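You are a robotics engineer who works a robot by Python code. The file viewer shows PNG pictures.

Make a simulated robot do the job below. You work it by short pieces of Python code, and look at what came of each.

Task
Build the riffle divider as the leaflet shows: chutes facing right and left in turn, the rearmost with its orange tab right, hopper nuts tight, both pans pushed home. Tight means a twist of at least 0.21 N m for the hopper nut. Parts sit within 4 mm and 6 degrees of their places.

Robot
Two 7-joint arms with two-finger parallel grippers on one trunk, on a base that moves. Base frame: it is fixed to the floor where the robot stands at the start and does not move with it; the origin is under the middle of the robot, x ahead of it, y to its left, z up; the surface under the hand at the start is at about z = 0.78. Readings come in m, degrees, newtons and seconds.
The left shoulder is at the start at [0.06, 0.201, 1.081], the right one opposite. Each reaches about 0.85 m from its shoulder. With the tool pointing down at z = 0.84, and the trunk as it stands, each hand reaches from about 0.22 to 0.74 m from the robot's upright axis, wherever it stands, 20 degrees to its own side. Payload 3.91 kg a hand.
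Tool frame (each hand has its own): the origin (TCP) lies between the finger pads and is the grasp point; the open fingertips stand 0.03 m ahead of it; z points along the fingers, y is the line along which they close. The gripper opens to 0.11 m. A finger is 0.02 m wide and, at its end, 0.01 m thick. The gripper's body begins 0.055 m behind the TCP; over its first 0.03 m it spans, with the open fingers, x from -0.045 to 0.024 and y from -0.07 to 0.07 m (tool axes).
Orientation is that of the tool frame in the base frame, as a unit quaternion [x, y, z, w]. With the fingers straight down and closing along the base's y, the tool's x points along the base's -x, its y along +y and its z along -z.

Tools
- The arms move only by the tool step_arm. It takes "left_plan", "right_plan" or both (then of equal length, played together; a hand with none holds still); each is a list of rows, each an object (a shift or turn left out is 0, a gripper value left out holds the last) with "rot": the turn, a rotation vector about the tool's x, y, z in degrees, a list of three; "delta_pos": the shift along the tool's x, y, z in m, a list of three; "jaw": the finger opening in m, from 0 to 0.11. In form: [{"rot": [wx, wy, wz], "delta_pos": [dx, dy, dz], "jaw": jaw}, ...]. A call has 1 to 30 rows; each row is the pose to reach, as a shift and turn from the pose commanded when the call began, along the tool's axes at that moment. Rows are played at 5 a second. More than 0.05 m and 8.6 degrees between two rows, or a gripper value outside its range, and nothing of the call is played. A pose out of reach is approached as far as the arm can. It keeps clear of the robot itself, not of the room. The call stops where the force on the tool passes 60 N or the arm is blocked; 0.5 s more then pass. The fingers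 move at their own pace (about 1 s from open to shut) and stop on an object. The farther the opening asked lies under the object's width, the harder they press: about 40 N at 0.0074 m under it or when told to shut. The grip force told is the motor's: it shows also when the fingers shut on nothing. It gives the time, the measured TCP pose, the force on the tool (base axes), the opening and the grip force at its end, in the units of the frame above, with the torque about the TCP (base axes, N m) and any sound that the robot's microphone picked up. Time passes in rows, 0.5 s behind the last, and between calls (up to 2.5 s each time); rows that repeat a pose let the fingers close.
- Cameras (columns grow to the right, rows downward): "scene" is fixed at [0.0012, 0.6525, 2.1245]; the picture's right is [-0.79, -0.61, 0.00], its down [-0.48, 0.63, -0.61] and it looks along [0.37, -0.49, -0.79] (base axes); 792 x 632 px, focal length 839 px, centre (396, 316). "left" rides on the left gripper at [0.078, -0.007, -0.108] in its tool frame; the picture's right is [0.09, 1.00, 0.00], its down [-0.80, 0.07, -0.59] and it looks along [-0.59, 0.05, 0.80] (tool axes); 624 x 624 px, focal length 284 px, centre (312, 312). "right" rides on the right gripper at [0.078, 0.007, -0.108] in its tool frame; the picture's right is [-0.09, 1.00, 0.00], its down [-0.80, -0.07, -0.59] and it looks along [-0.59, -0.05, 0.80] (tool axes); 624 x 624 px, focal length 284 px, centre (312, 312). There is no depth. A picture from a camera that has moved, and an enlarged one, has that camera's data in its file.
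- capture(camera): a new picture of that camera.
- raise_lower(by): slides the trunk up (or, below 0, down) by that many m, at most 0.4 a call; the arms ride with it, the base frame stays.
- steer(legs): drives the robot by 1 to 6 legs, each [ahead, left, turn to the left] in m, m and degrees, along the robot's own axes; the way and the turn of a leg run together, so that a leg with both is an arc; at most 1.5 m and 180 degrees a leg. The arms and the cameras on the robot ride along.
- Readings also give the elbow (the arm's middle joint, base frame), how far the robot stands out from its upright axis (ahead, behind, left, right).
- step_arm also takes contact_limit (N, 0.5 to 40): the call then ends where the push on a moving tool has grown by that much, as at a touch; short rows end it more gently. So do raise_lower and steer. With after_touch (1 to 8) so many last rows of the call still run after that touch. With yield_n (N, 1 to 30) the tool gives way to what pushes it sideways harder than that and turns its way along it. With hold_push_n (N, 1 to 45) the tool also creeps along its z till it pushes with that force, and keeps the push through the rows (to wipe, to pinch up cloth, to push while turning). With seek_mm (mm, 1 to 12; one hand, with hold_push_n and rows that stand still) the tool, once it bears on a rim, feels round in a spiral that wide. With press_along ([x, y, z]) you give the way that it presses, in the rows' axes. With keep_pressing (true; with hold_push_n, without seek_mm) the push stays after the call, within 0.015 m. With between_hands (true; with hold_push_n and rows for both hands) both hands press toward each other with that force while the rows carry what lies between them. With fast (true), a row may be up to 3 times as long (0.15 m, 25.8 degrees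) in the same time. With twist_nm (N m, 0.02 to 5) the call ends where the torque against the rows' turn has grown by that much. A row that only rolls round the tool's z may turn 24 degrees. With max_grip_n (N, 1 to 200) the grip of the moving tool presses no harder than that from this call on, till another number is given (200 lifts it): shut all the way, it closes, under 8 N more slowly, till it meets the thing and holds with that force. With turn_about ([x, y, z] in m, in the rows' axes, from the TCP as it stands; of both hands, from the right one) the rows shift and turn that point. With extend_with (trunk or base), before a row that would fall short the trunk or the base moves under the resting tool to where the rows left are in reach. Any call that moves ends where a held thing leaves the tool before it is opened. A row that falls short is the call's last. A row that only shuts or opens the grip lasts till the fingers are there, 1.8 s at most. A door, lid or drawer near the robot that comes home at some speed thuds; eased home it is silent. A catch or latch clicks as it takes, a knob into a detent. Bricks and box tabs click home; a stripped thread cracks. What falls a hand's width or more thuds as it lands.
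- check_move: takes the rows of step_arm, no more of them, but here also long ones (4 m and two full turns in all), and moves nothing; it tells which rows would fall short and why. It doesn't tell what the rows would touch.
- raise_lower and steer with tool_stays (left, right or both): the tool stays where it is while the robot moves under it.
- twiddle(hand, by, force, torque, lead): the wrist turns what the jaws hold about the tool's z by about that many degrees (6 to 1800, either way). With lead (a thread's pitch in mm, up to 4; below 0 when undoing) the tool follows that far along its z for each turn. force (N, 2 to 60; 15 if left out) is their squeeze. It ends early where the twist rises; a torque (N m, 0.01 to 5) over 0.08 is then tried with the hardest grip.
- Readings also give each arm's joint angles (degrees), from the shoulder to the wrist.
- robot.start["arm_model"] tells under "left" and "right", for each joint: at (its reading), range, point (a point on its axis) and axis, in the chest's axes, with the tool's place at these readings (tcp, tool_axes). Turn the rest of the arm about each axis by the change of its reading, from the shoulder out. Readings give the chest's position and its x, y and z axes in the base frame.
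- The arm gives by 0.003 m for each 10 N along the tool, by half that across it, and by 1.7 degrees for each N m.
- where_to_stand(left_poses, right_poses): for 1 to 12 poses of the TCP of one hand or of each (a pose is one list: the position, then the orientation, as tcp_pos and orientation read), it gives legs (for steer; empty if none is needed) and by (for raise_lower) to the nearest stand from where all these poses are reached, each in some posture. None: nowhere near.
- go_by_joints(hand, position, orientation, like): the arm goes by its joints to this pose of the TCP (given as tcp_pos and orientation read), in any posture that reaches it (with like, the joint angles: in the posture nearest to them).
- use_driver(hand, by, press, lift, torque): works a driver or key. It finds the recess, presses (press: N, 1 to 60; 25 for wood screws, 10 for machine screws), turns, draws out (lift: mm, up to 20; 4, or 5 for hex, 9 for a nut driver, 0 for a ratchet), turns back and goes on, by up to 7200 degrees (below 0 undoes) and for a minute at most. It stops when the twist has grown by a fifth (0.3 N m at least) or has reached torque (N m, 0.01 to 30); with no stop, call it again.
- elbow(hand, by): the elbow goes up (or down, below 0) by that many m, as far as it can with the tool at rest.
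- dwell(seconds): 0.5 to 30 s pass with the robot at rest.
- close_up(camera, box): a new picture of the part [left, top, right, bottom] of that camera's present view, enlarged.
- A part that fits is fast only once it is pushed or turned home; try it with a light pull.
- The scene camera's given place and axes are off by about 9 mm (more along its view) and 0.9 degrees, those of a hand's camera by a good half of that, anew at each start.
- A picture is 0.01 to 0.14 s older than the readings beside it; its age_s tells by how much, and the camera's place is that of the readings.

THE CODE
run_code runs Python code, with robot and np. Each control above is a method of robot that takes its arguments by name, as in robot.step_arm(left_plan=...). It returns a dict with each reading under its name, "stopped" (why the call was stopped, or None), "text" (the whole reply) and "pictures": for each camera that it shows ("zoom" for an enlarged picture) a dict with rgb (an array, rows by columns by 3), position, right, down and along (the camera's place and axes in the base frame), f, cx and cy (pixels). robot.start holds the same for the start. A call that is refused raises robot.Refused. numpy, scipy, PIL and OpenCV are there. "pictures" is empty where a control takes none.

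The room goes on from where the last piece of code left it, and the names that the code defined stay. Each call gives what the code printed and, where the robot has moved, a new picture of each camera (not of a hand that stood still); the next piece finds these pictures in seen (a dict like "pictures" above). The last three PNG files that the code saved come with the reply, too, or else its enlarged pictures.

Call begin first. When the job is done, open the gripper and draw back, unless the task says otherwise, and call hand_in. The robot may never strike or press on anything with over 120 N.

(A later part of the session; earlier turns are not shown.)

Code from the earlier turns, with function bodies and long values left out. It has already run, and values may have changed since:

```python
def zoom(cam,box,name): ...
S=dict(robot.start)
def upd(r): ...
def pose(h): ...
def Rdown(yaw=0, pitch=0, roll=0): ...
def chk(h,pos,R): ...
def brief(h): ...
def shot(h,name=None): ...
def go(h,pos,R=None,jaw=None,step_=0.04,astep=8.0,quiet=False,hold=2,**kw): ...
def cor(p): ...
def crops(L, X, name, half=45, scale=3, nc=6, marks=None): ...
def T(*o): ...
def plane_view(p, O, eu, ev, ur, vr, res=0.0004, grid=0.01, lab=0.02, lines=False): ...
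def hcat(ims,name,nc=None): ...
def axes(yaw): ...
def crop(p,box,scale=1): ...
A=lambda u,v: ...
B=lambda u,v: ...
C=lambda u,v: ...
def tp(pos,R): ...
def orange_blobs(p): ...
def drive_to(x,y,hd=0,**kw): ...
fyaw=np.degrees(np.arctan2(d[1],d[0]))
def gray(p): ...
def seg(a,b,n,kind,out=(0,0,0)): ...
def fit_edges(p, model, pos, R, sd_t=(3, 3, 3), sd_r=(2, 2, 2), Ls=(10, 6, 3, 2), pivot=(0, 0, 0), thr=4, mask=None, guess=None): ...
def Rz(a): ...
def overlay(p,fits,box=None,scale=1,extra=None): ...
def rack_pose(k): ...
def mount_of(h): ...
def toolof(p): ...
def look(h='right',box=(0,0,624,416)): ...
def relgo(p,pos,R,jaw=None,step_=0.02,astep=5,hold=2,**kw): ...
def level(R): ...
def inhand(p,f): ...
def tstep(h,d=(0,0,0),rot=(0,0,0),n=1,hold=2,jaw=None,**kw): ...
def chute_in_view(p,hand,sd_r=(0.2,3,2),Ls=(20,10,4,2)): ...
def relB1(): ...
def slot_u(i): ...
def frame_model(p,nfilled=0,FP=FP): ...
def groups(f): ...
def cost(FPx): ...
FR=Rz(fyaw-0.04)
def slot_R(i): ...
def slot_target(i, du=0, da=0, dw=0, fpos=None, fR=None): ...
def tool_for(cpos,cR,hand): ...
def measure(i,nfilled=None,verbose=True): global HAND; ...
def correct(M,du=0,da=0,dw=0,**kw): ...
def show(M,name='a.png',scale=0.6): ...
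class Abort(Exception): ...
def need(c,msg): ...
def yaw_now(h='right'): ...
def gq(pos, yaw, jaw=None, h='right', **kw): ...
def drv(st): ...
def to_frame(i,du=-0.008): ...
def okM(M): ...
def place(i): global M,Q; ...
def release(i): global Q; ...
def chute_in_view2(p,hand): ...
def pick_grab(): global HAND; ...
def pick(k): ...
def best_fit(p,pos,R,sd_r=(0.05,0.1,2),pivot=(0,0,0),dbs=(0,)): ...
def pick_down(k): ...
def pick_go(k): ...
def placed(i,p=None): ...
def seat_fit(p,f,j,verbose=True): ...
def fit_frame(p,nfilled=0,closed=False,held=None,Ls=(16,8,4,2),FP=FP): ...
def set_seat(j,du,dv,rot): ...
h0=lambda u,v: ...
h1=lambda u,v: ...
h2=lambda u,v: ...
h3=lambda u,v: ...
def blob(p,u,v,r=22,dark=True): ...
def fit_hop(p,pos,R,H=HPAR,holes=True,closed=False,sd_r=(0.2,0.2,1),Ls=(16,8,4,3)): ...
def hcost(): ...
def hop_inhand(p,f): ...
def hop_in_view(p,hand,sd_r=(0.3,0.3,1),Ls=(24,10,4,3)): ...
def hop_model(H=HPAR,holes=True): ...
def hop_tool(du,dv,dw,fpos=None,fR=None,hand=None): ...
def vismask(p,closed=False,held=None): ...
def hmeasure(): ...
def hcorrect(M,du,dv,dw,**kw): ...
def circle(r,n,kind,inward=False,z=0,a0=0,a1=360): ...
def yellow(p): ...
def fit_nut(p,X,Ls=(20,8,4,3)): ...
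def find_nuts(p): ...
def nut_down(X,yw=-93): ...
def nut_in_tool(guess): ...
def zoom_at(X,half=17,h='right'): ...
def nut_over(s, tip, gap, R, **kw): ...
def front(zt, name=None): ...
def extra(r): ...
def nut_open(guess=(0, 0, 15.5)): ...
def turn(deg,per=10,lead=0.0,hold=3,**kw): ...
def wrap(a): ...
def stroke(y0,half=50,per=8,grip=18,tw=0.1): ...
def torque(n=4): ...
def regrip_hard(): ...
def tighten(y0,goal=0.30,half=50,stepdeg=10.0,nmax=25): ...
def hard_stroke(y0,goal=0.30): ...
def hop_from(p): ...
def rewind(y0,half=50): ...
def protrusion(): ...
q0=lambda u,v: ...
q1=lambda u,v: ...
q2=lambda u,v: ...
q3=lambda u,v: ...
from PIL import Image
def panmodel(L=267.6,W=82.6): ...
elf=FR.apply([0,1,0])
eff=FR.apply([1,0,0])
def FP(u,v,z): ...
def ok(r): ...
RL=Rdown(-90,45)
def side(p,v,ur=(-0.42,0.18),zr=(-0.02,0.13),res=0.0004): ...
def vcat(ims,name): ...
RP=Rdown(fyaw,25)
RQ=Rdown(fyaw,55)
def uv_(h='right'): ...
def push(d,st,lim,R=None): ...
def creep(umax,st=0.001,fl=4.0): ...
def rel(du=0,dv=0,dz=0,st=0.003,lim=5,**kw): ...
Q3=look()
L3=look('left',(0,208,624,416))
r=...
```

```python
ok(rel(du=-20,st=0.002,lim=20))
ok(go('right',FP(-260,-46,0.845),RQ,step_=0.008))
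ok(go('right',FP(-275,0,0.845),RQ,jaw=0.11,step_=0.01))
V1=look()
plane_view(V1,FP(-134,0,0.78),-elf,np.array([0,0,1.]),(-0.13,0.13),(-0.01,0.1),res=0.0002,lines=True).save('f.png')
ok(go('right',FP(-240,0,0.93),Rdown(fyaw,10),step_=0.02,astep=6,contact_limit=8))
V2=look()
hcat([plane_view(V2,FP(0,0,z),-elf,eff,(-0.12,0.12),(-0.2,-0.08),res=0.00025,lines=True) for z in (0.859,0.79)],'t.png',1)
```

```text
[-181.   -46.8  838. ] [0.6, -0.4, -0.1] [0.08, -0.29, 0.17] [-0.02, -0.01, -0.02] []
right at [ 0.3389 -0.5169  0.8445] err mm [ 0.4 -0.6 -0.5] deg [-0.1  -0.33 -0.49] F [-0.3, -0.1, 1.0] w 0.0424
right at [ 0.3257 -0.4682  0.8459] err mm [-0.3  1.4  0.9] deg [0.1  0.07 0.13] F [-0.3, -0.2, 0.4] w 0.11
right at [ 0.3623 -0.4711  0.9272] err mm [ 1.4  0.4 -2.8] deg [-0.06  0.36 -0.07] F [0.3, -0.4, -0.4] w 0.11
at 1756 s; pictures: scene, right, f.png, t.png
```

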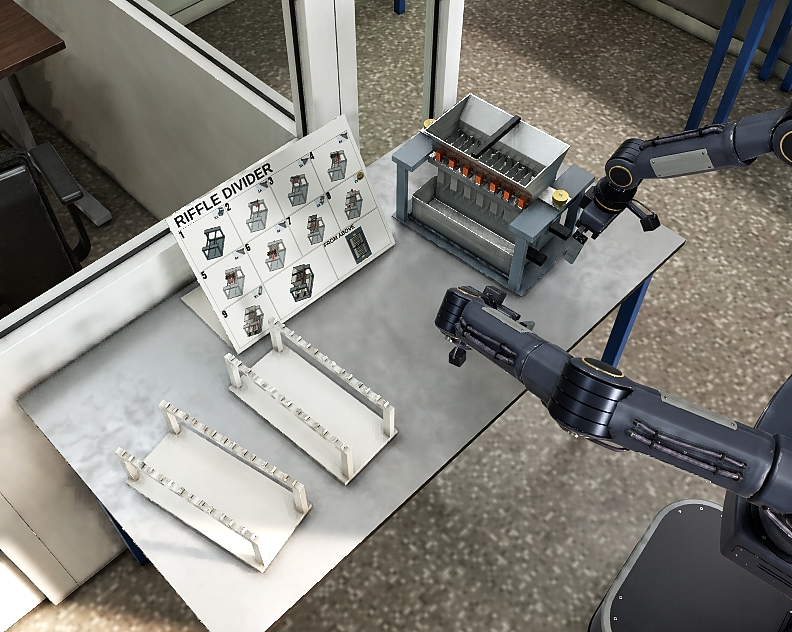

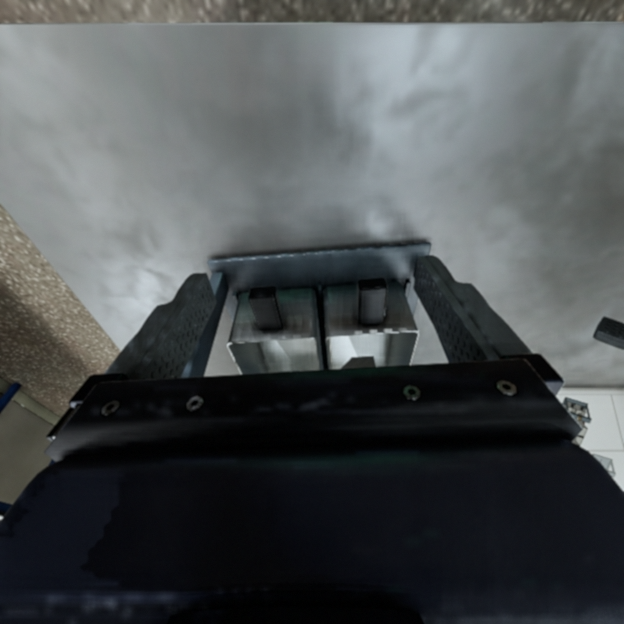

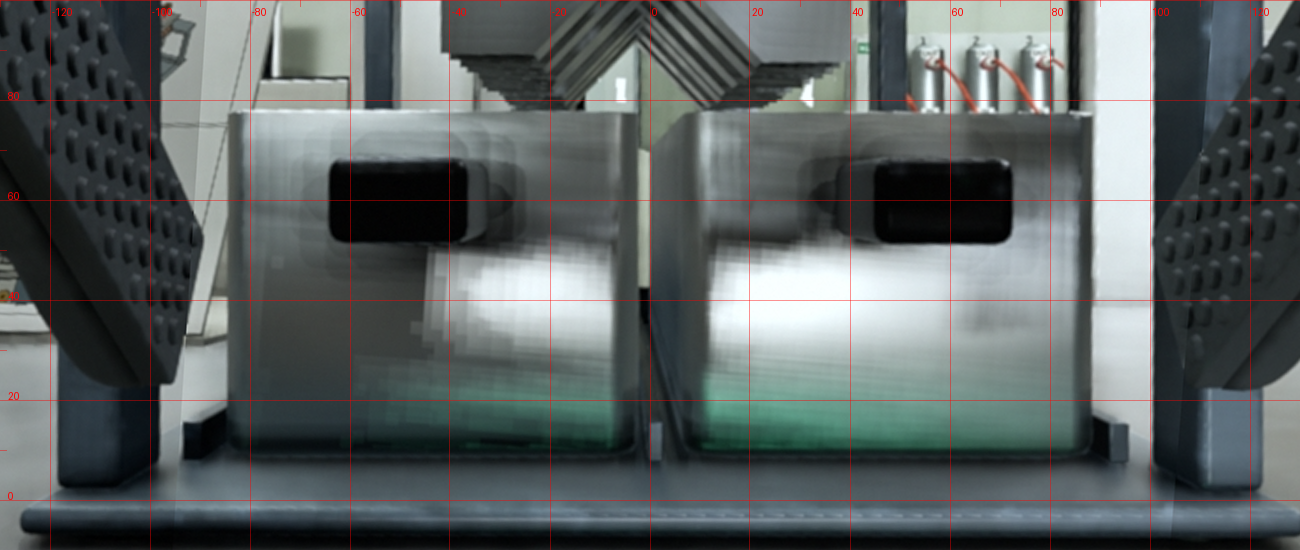

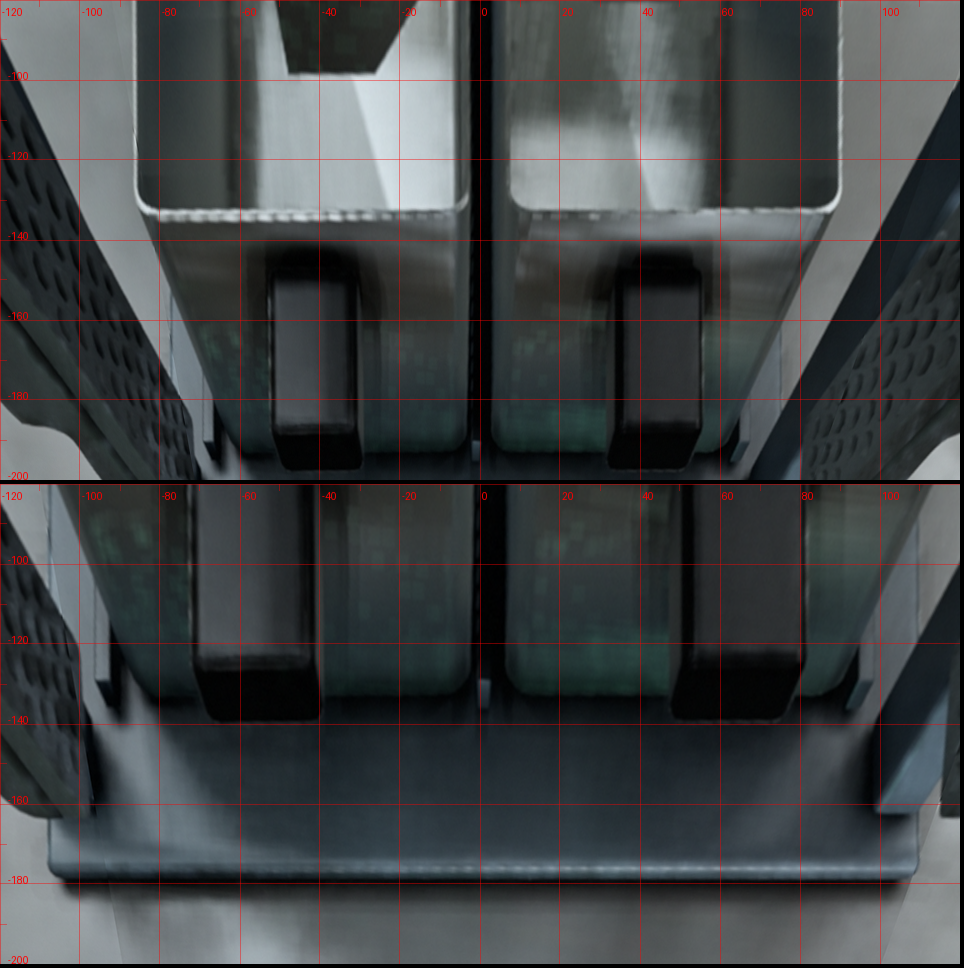

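```python
ok(go('left',np.array([0.40,-0.18,1.02]),RL))
ok(go('left',np.array([0.30,-0.08,1.12]),Rdown(-55,15)))
ok(go('left',np.array([0.04,0.08,1.20]),Rdown(10)))
ok(go('right',FP(-280,0,1.05),Rdown(fyaw,10),step_=0.03))
ok(go('right',FP(-280,0,1.2),Rdown(fyaw,10),step_=0.03))
tp=FP(-130,0,1.2); print(chk('right',tp,Rdown(fyaw,10)))
ok(go('right',tp,Rdown(fyaw,10),step_=0.03))
V3=look()
im=Image.fromarray(np.asarray(V3['rgb']).astype(np.uint8)).rotate(180).crop((450,0,1400,1248)); im.save('top.png')
zs=zoom('scene',(220,200,400,350),'z.png')
```

```text
left at [ 0.4009 -0.1826  1.0204] err mm [ 0.9 -2.6  0.4] deg [-0.15 -0.22  0.09] F [0.0, 0.4, -0.3] w 0.1102
left at [ 0.2992 -0.0777  1.12  ] err mm [-0.8  2.3  0. ] deg [0.33 0.07 0.03] F [-0.3, -0.4, -0.4] w 0.1102
left at [0.0413 0.0795 1.2019] err mm [ 1.3 -0.5  1.9] deg [-0.13  0.22 -0.13] F [-0.3, -0.5, 0.2] w 0.1102
right at [ 0.3228 -0.4707  1.0498] err mm [ 1.8 -1.4 -0.2] deg [ 0.16  0.24 -0.05] F [0.0, 0.0, 0.3] w 0.11
right at [ 0.3175 -0.4692  1.2024] err mm [-3.5  0.1  2.4] deg [-0.21 -0.45  0.04] F [-0.2, -0.1, -0.3] w 0.11
right hand would fall short: row 4 (row 4: joint 4 at its end (1 is at the shoulder); short by 0.033 m and 0.0 degrees; no clear posture reaches the last pose from here; it does with the base 0.1 m ahead and 0.0 to the left; it does with the tool turned by [20.0, -22.0, 4.0] degrees about the base axes; with extend_with the robot looks for a place from which the rows are in reach)
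!! None | time: 1766.7
left_tcp_pos: [0.0416, 0.0793, 1.2022]
left_orientation: [-0.085, 0.996, -0.001, -0.002]
left_wrist_force: [0.0, 0.2, 0.2]
left_torque: [0.02, 0.0, -0.01]
left_width: 0.1102
left_grip_force: 0.0
left_joint angles: [8.8, -14.7, -3.1, 105.0, -20.3, 85.7, -0.9]
left_elbow: [-0.2652, 0.0202, 1.4329]
right_tcp_pos: [0.4398, -0.4735, 1.1997]
right_orientation: [0.027, 0.996, -0.003, 0.088]

right at [ 0.4398 -0.4735  1.1997] err mm [-31.    3.9  -0.3] deg [-0.08 -0.1  -0.07] F [-0.1, 0.1, 0.5] w 0.11
at 1767 s; pictures: scene, right, left, top.png, z.png
```

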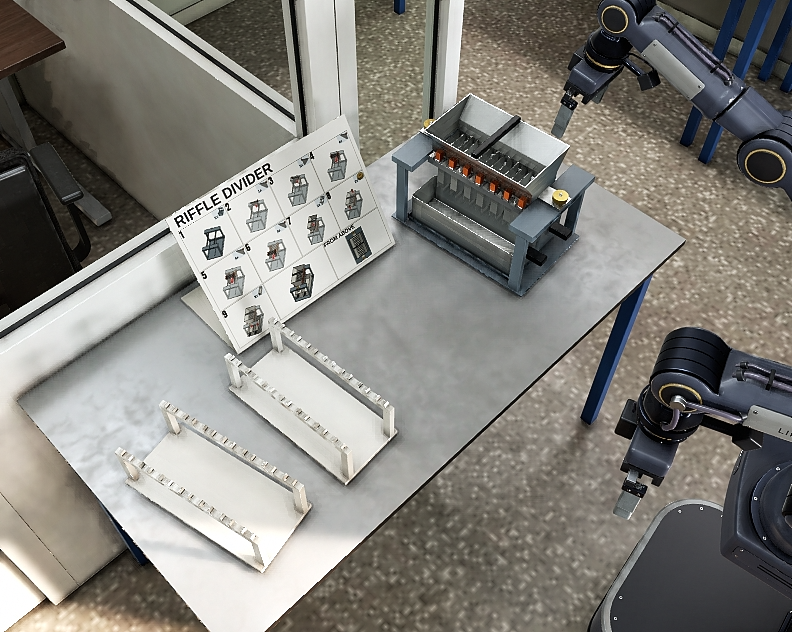

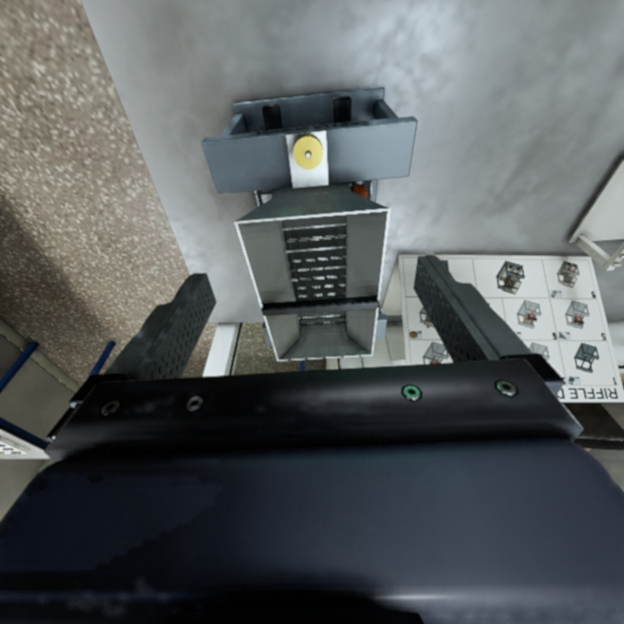

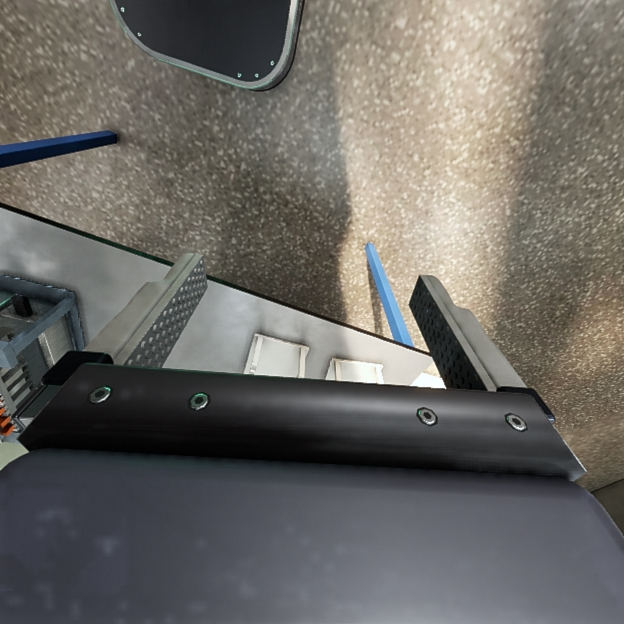

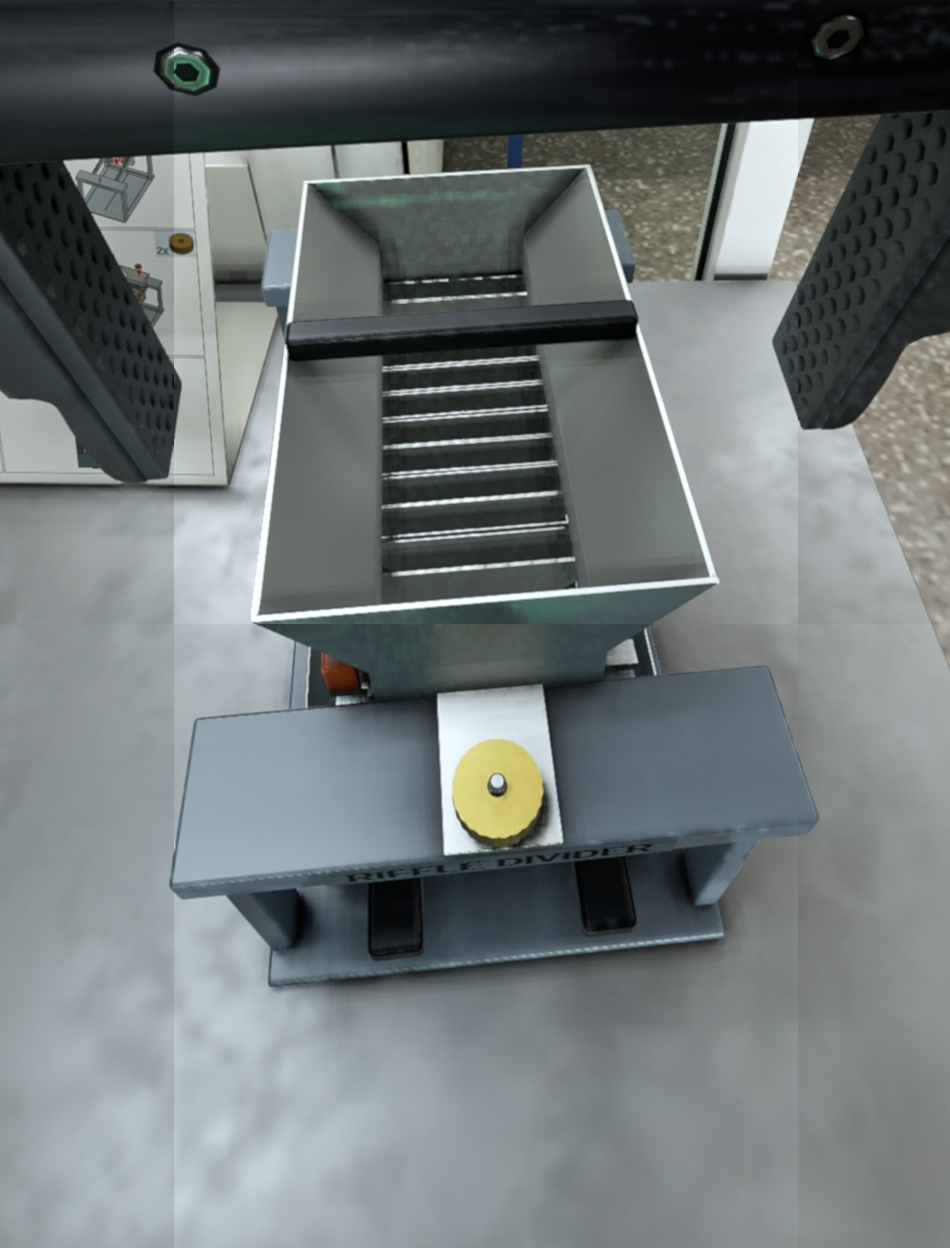

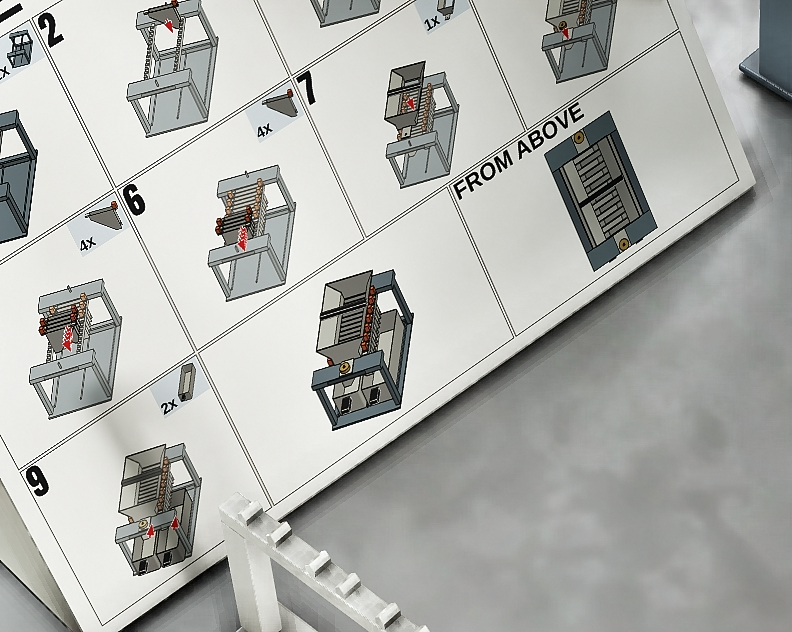

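```python
ok(go('right',np.array([0.10,-0.58,1.18]),Rdown(-10,0),jaw=0.11,step_=0.03))
r=upd(robot.dwell(seconds=2)); brief('right'); brief('left'); print(extra(r))
a=np.asarray(robot.start['pictures']['scene']['rgb']).astype(np.uint8); b=np.asarray(robot.capture(camera='scene')['pictures']['scene']['rgb']).astype(np.uint8)
Image.fromarray(((a.astype(float)+b)/2).astype(np.uint8)).resize((1188,948),Image.LANCZOS).save('blend.png')
zs=zoom('scene',(370,80,630,310),'z.png')
```

```text
right at [ 0.099  -0.5811  1.1794] err mm [-1.  -1.1 -0.6] deg [-0.12 -0.1   0.13] F [-0.8, -0.7, -0.3] w 0.11
right p [ 0.099  -0.5813  1.1794] F [-0.4, 0.9, 0.8] T [-0.01, 0.0, 0.01] w 0.11 g 0.1 stop None
left p [0.0399 0.079  1.2045] F [0.3, 0.6, -0.1] T [0.02, -0.01, 0.02] w 0.1102 g 0.1 stop None
[]
at 1772 s; pictures: scene, right, blend.png, z.png
```

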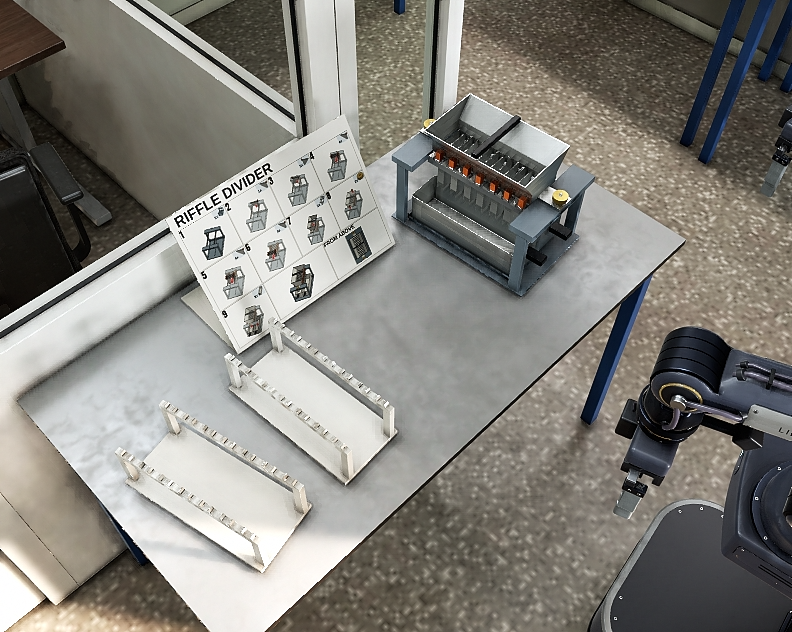

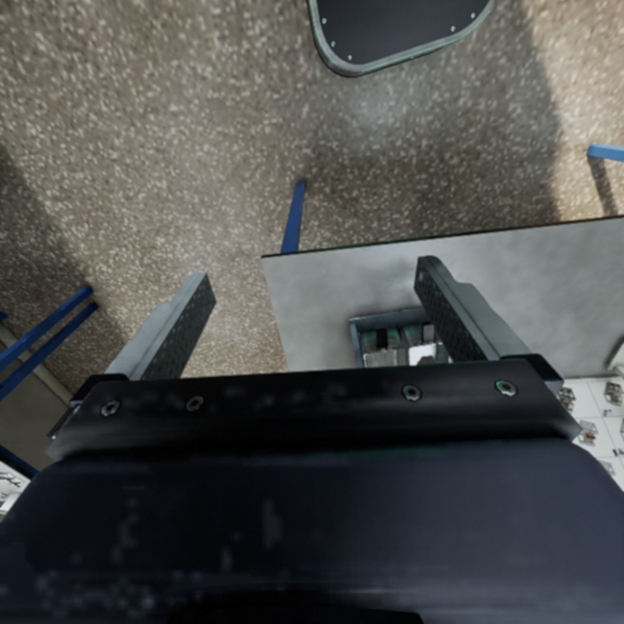

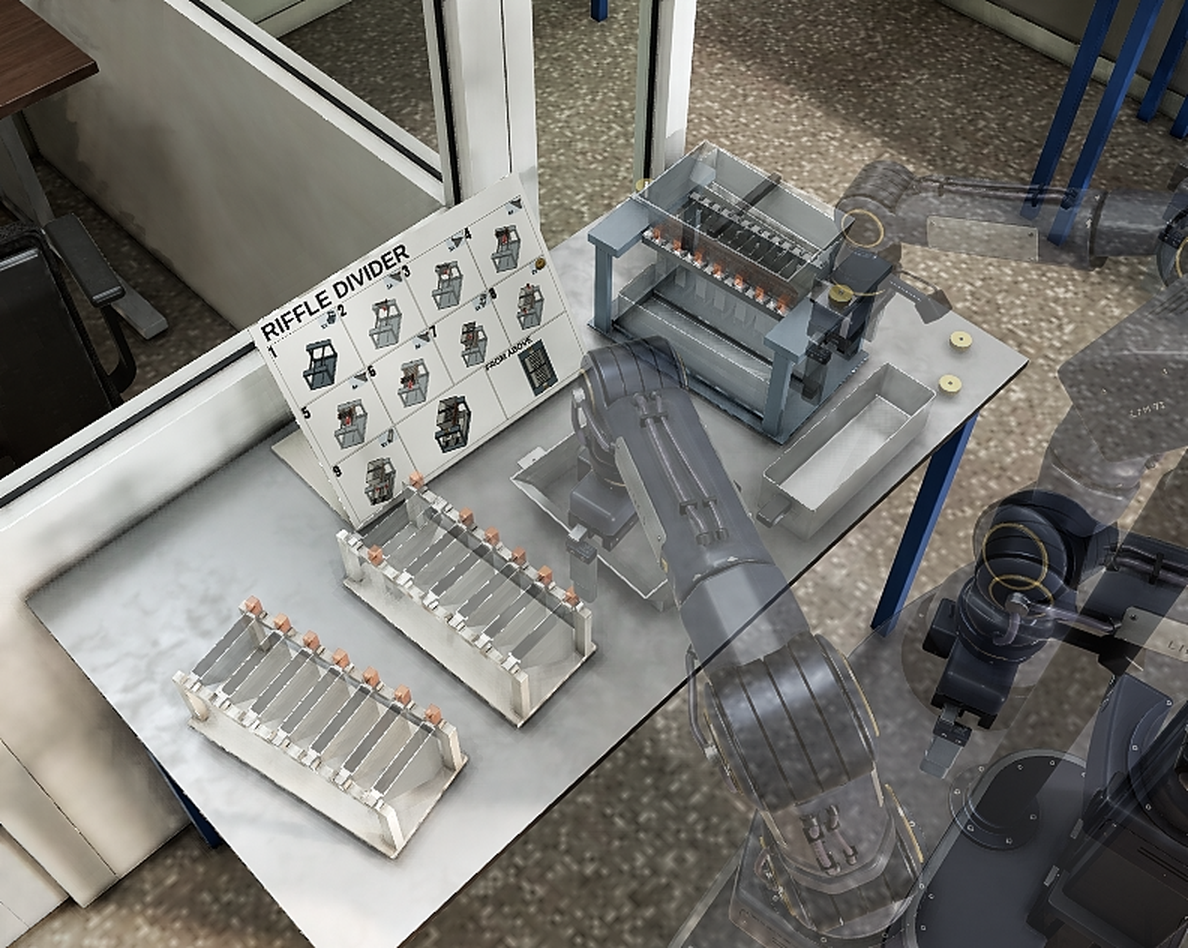

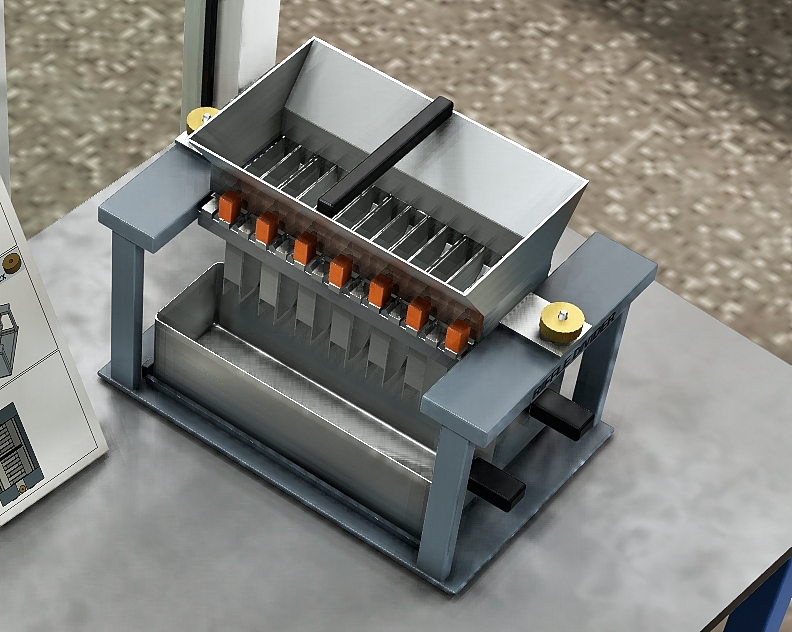

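Request:
hand_in()

```text
Handed in.
```

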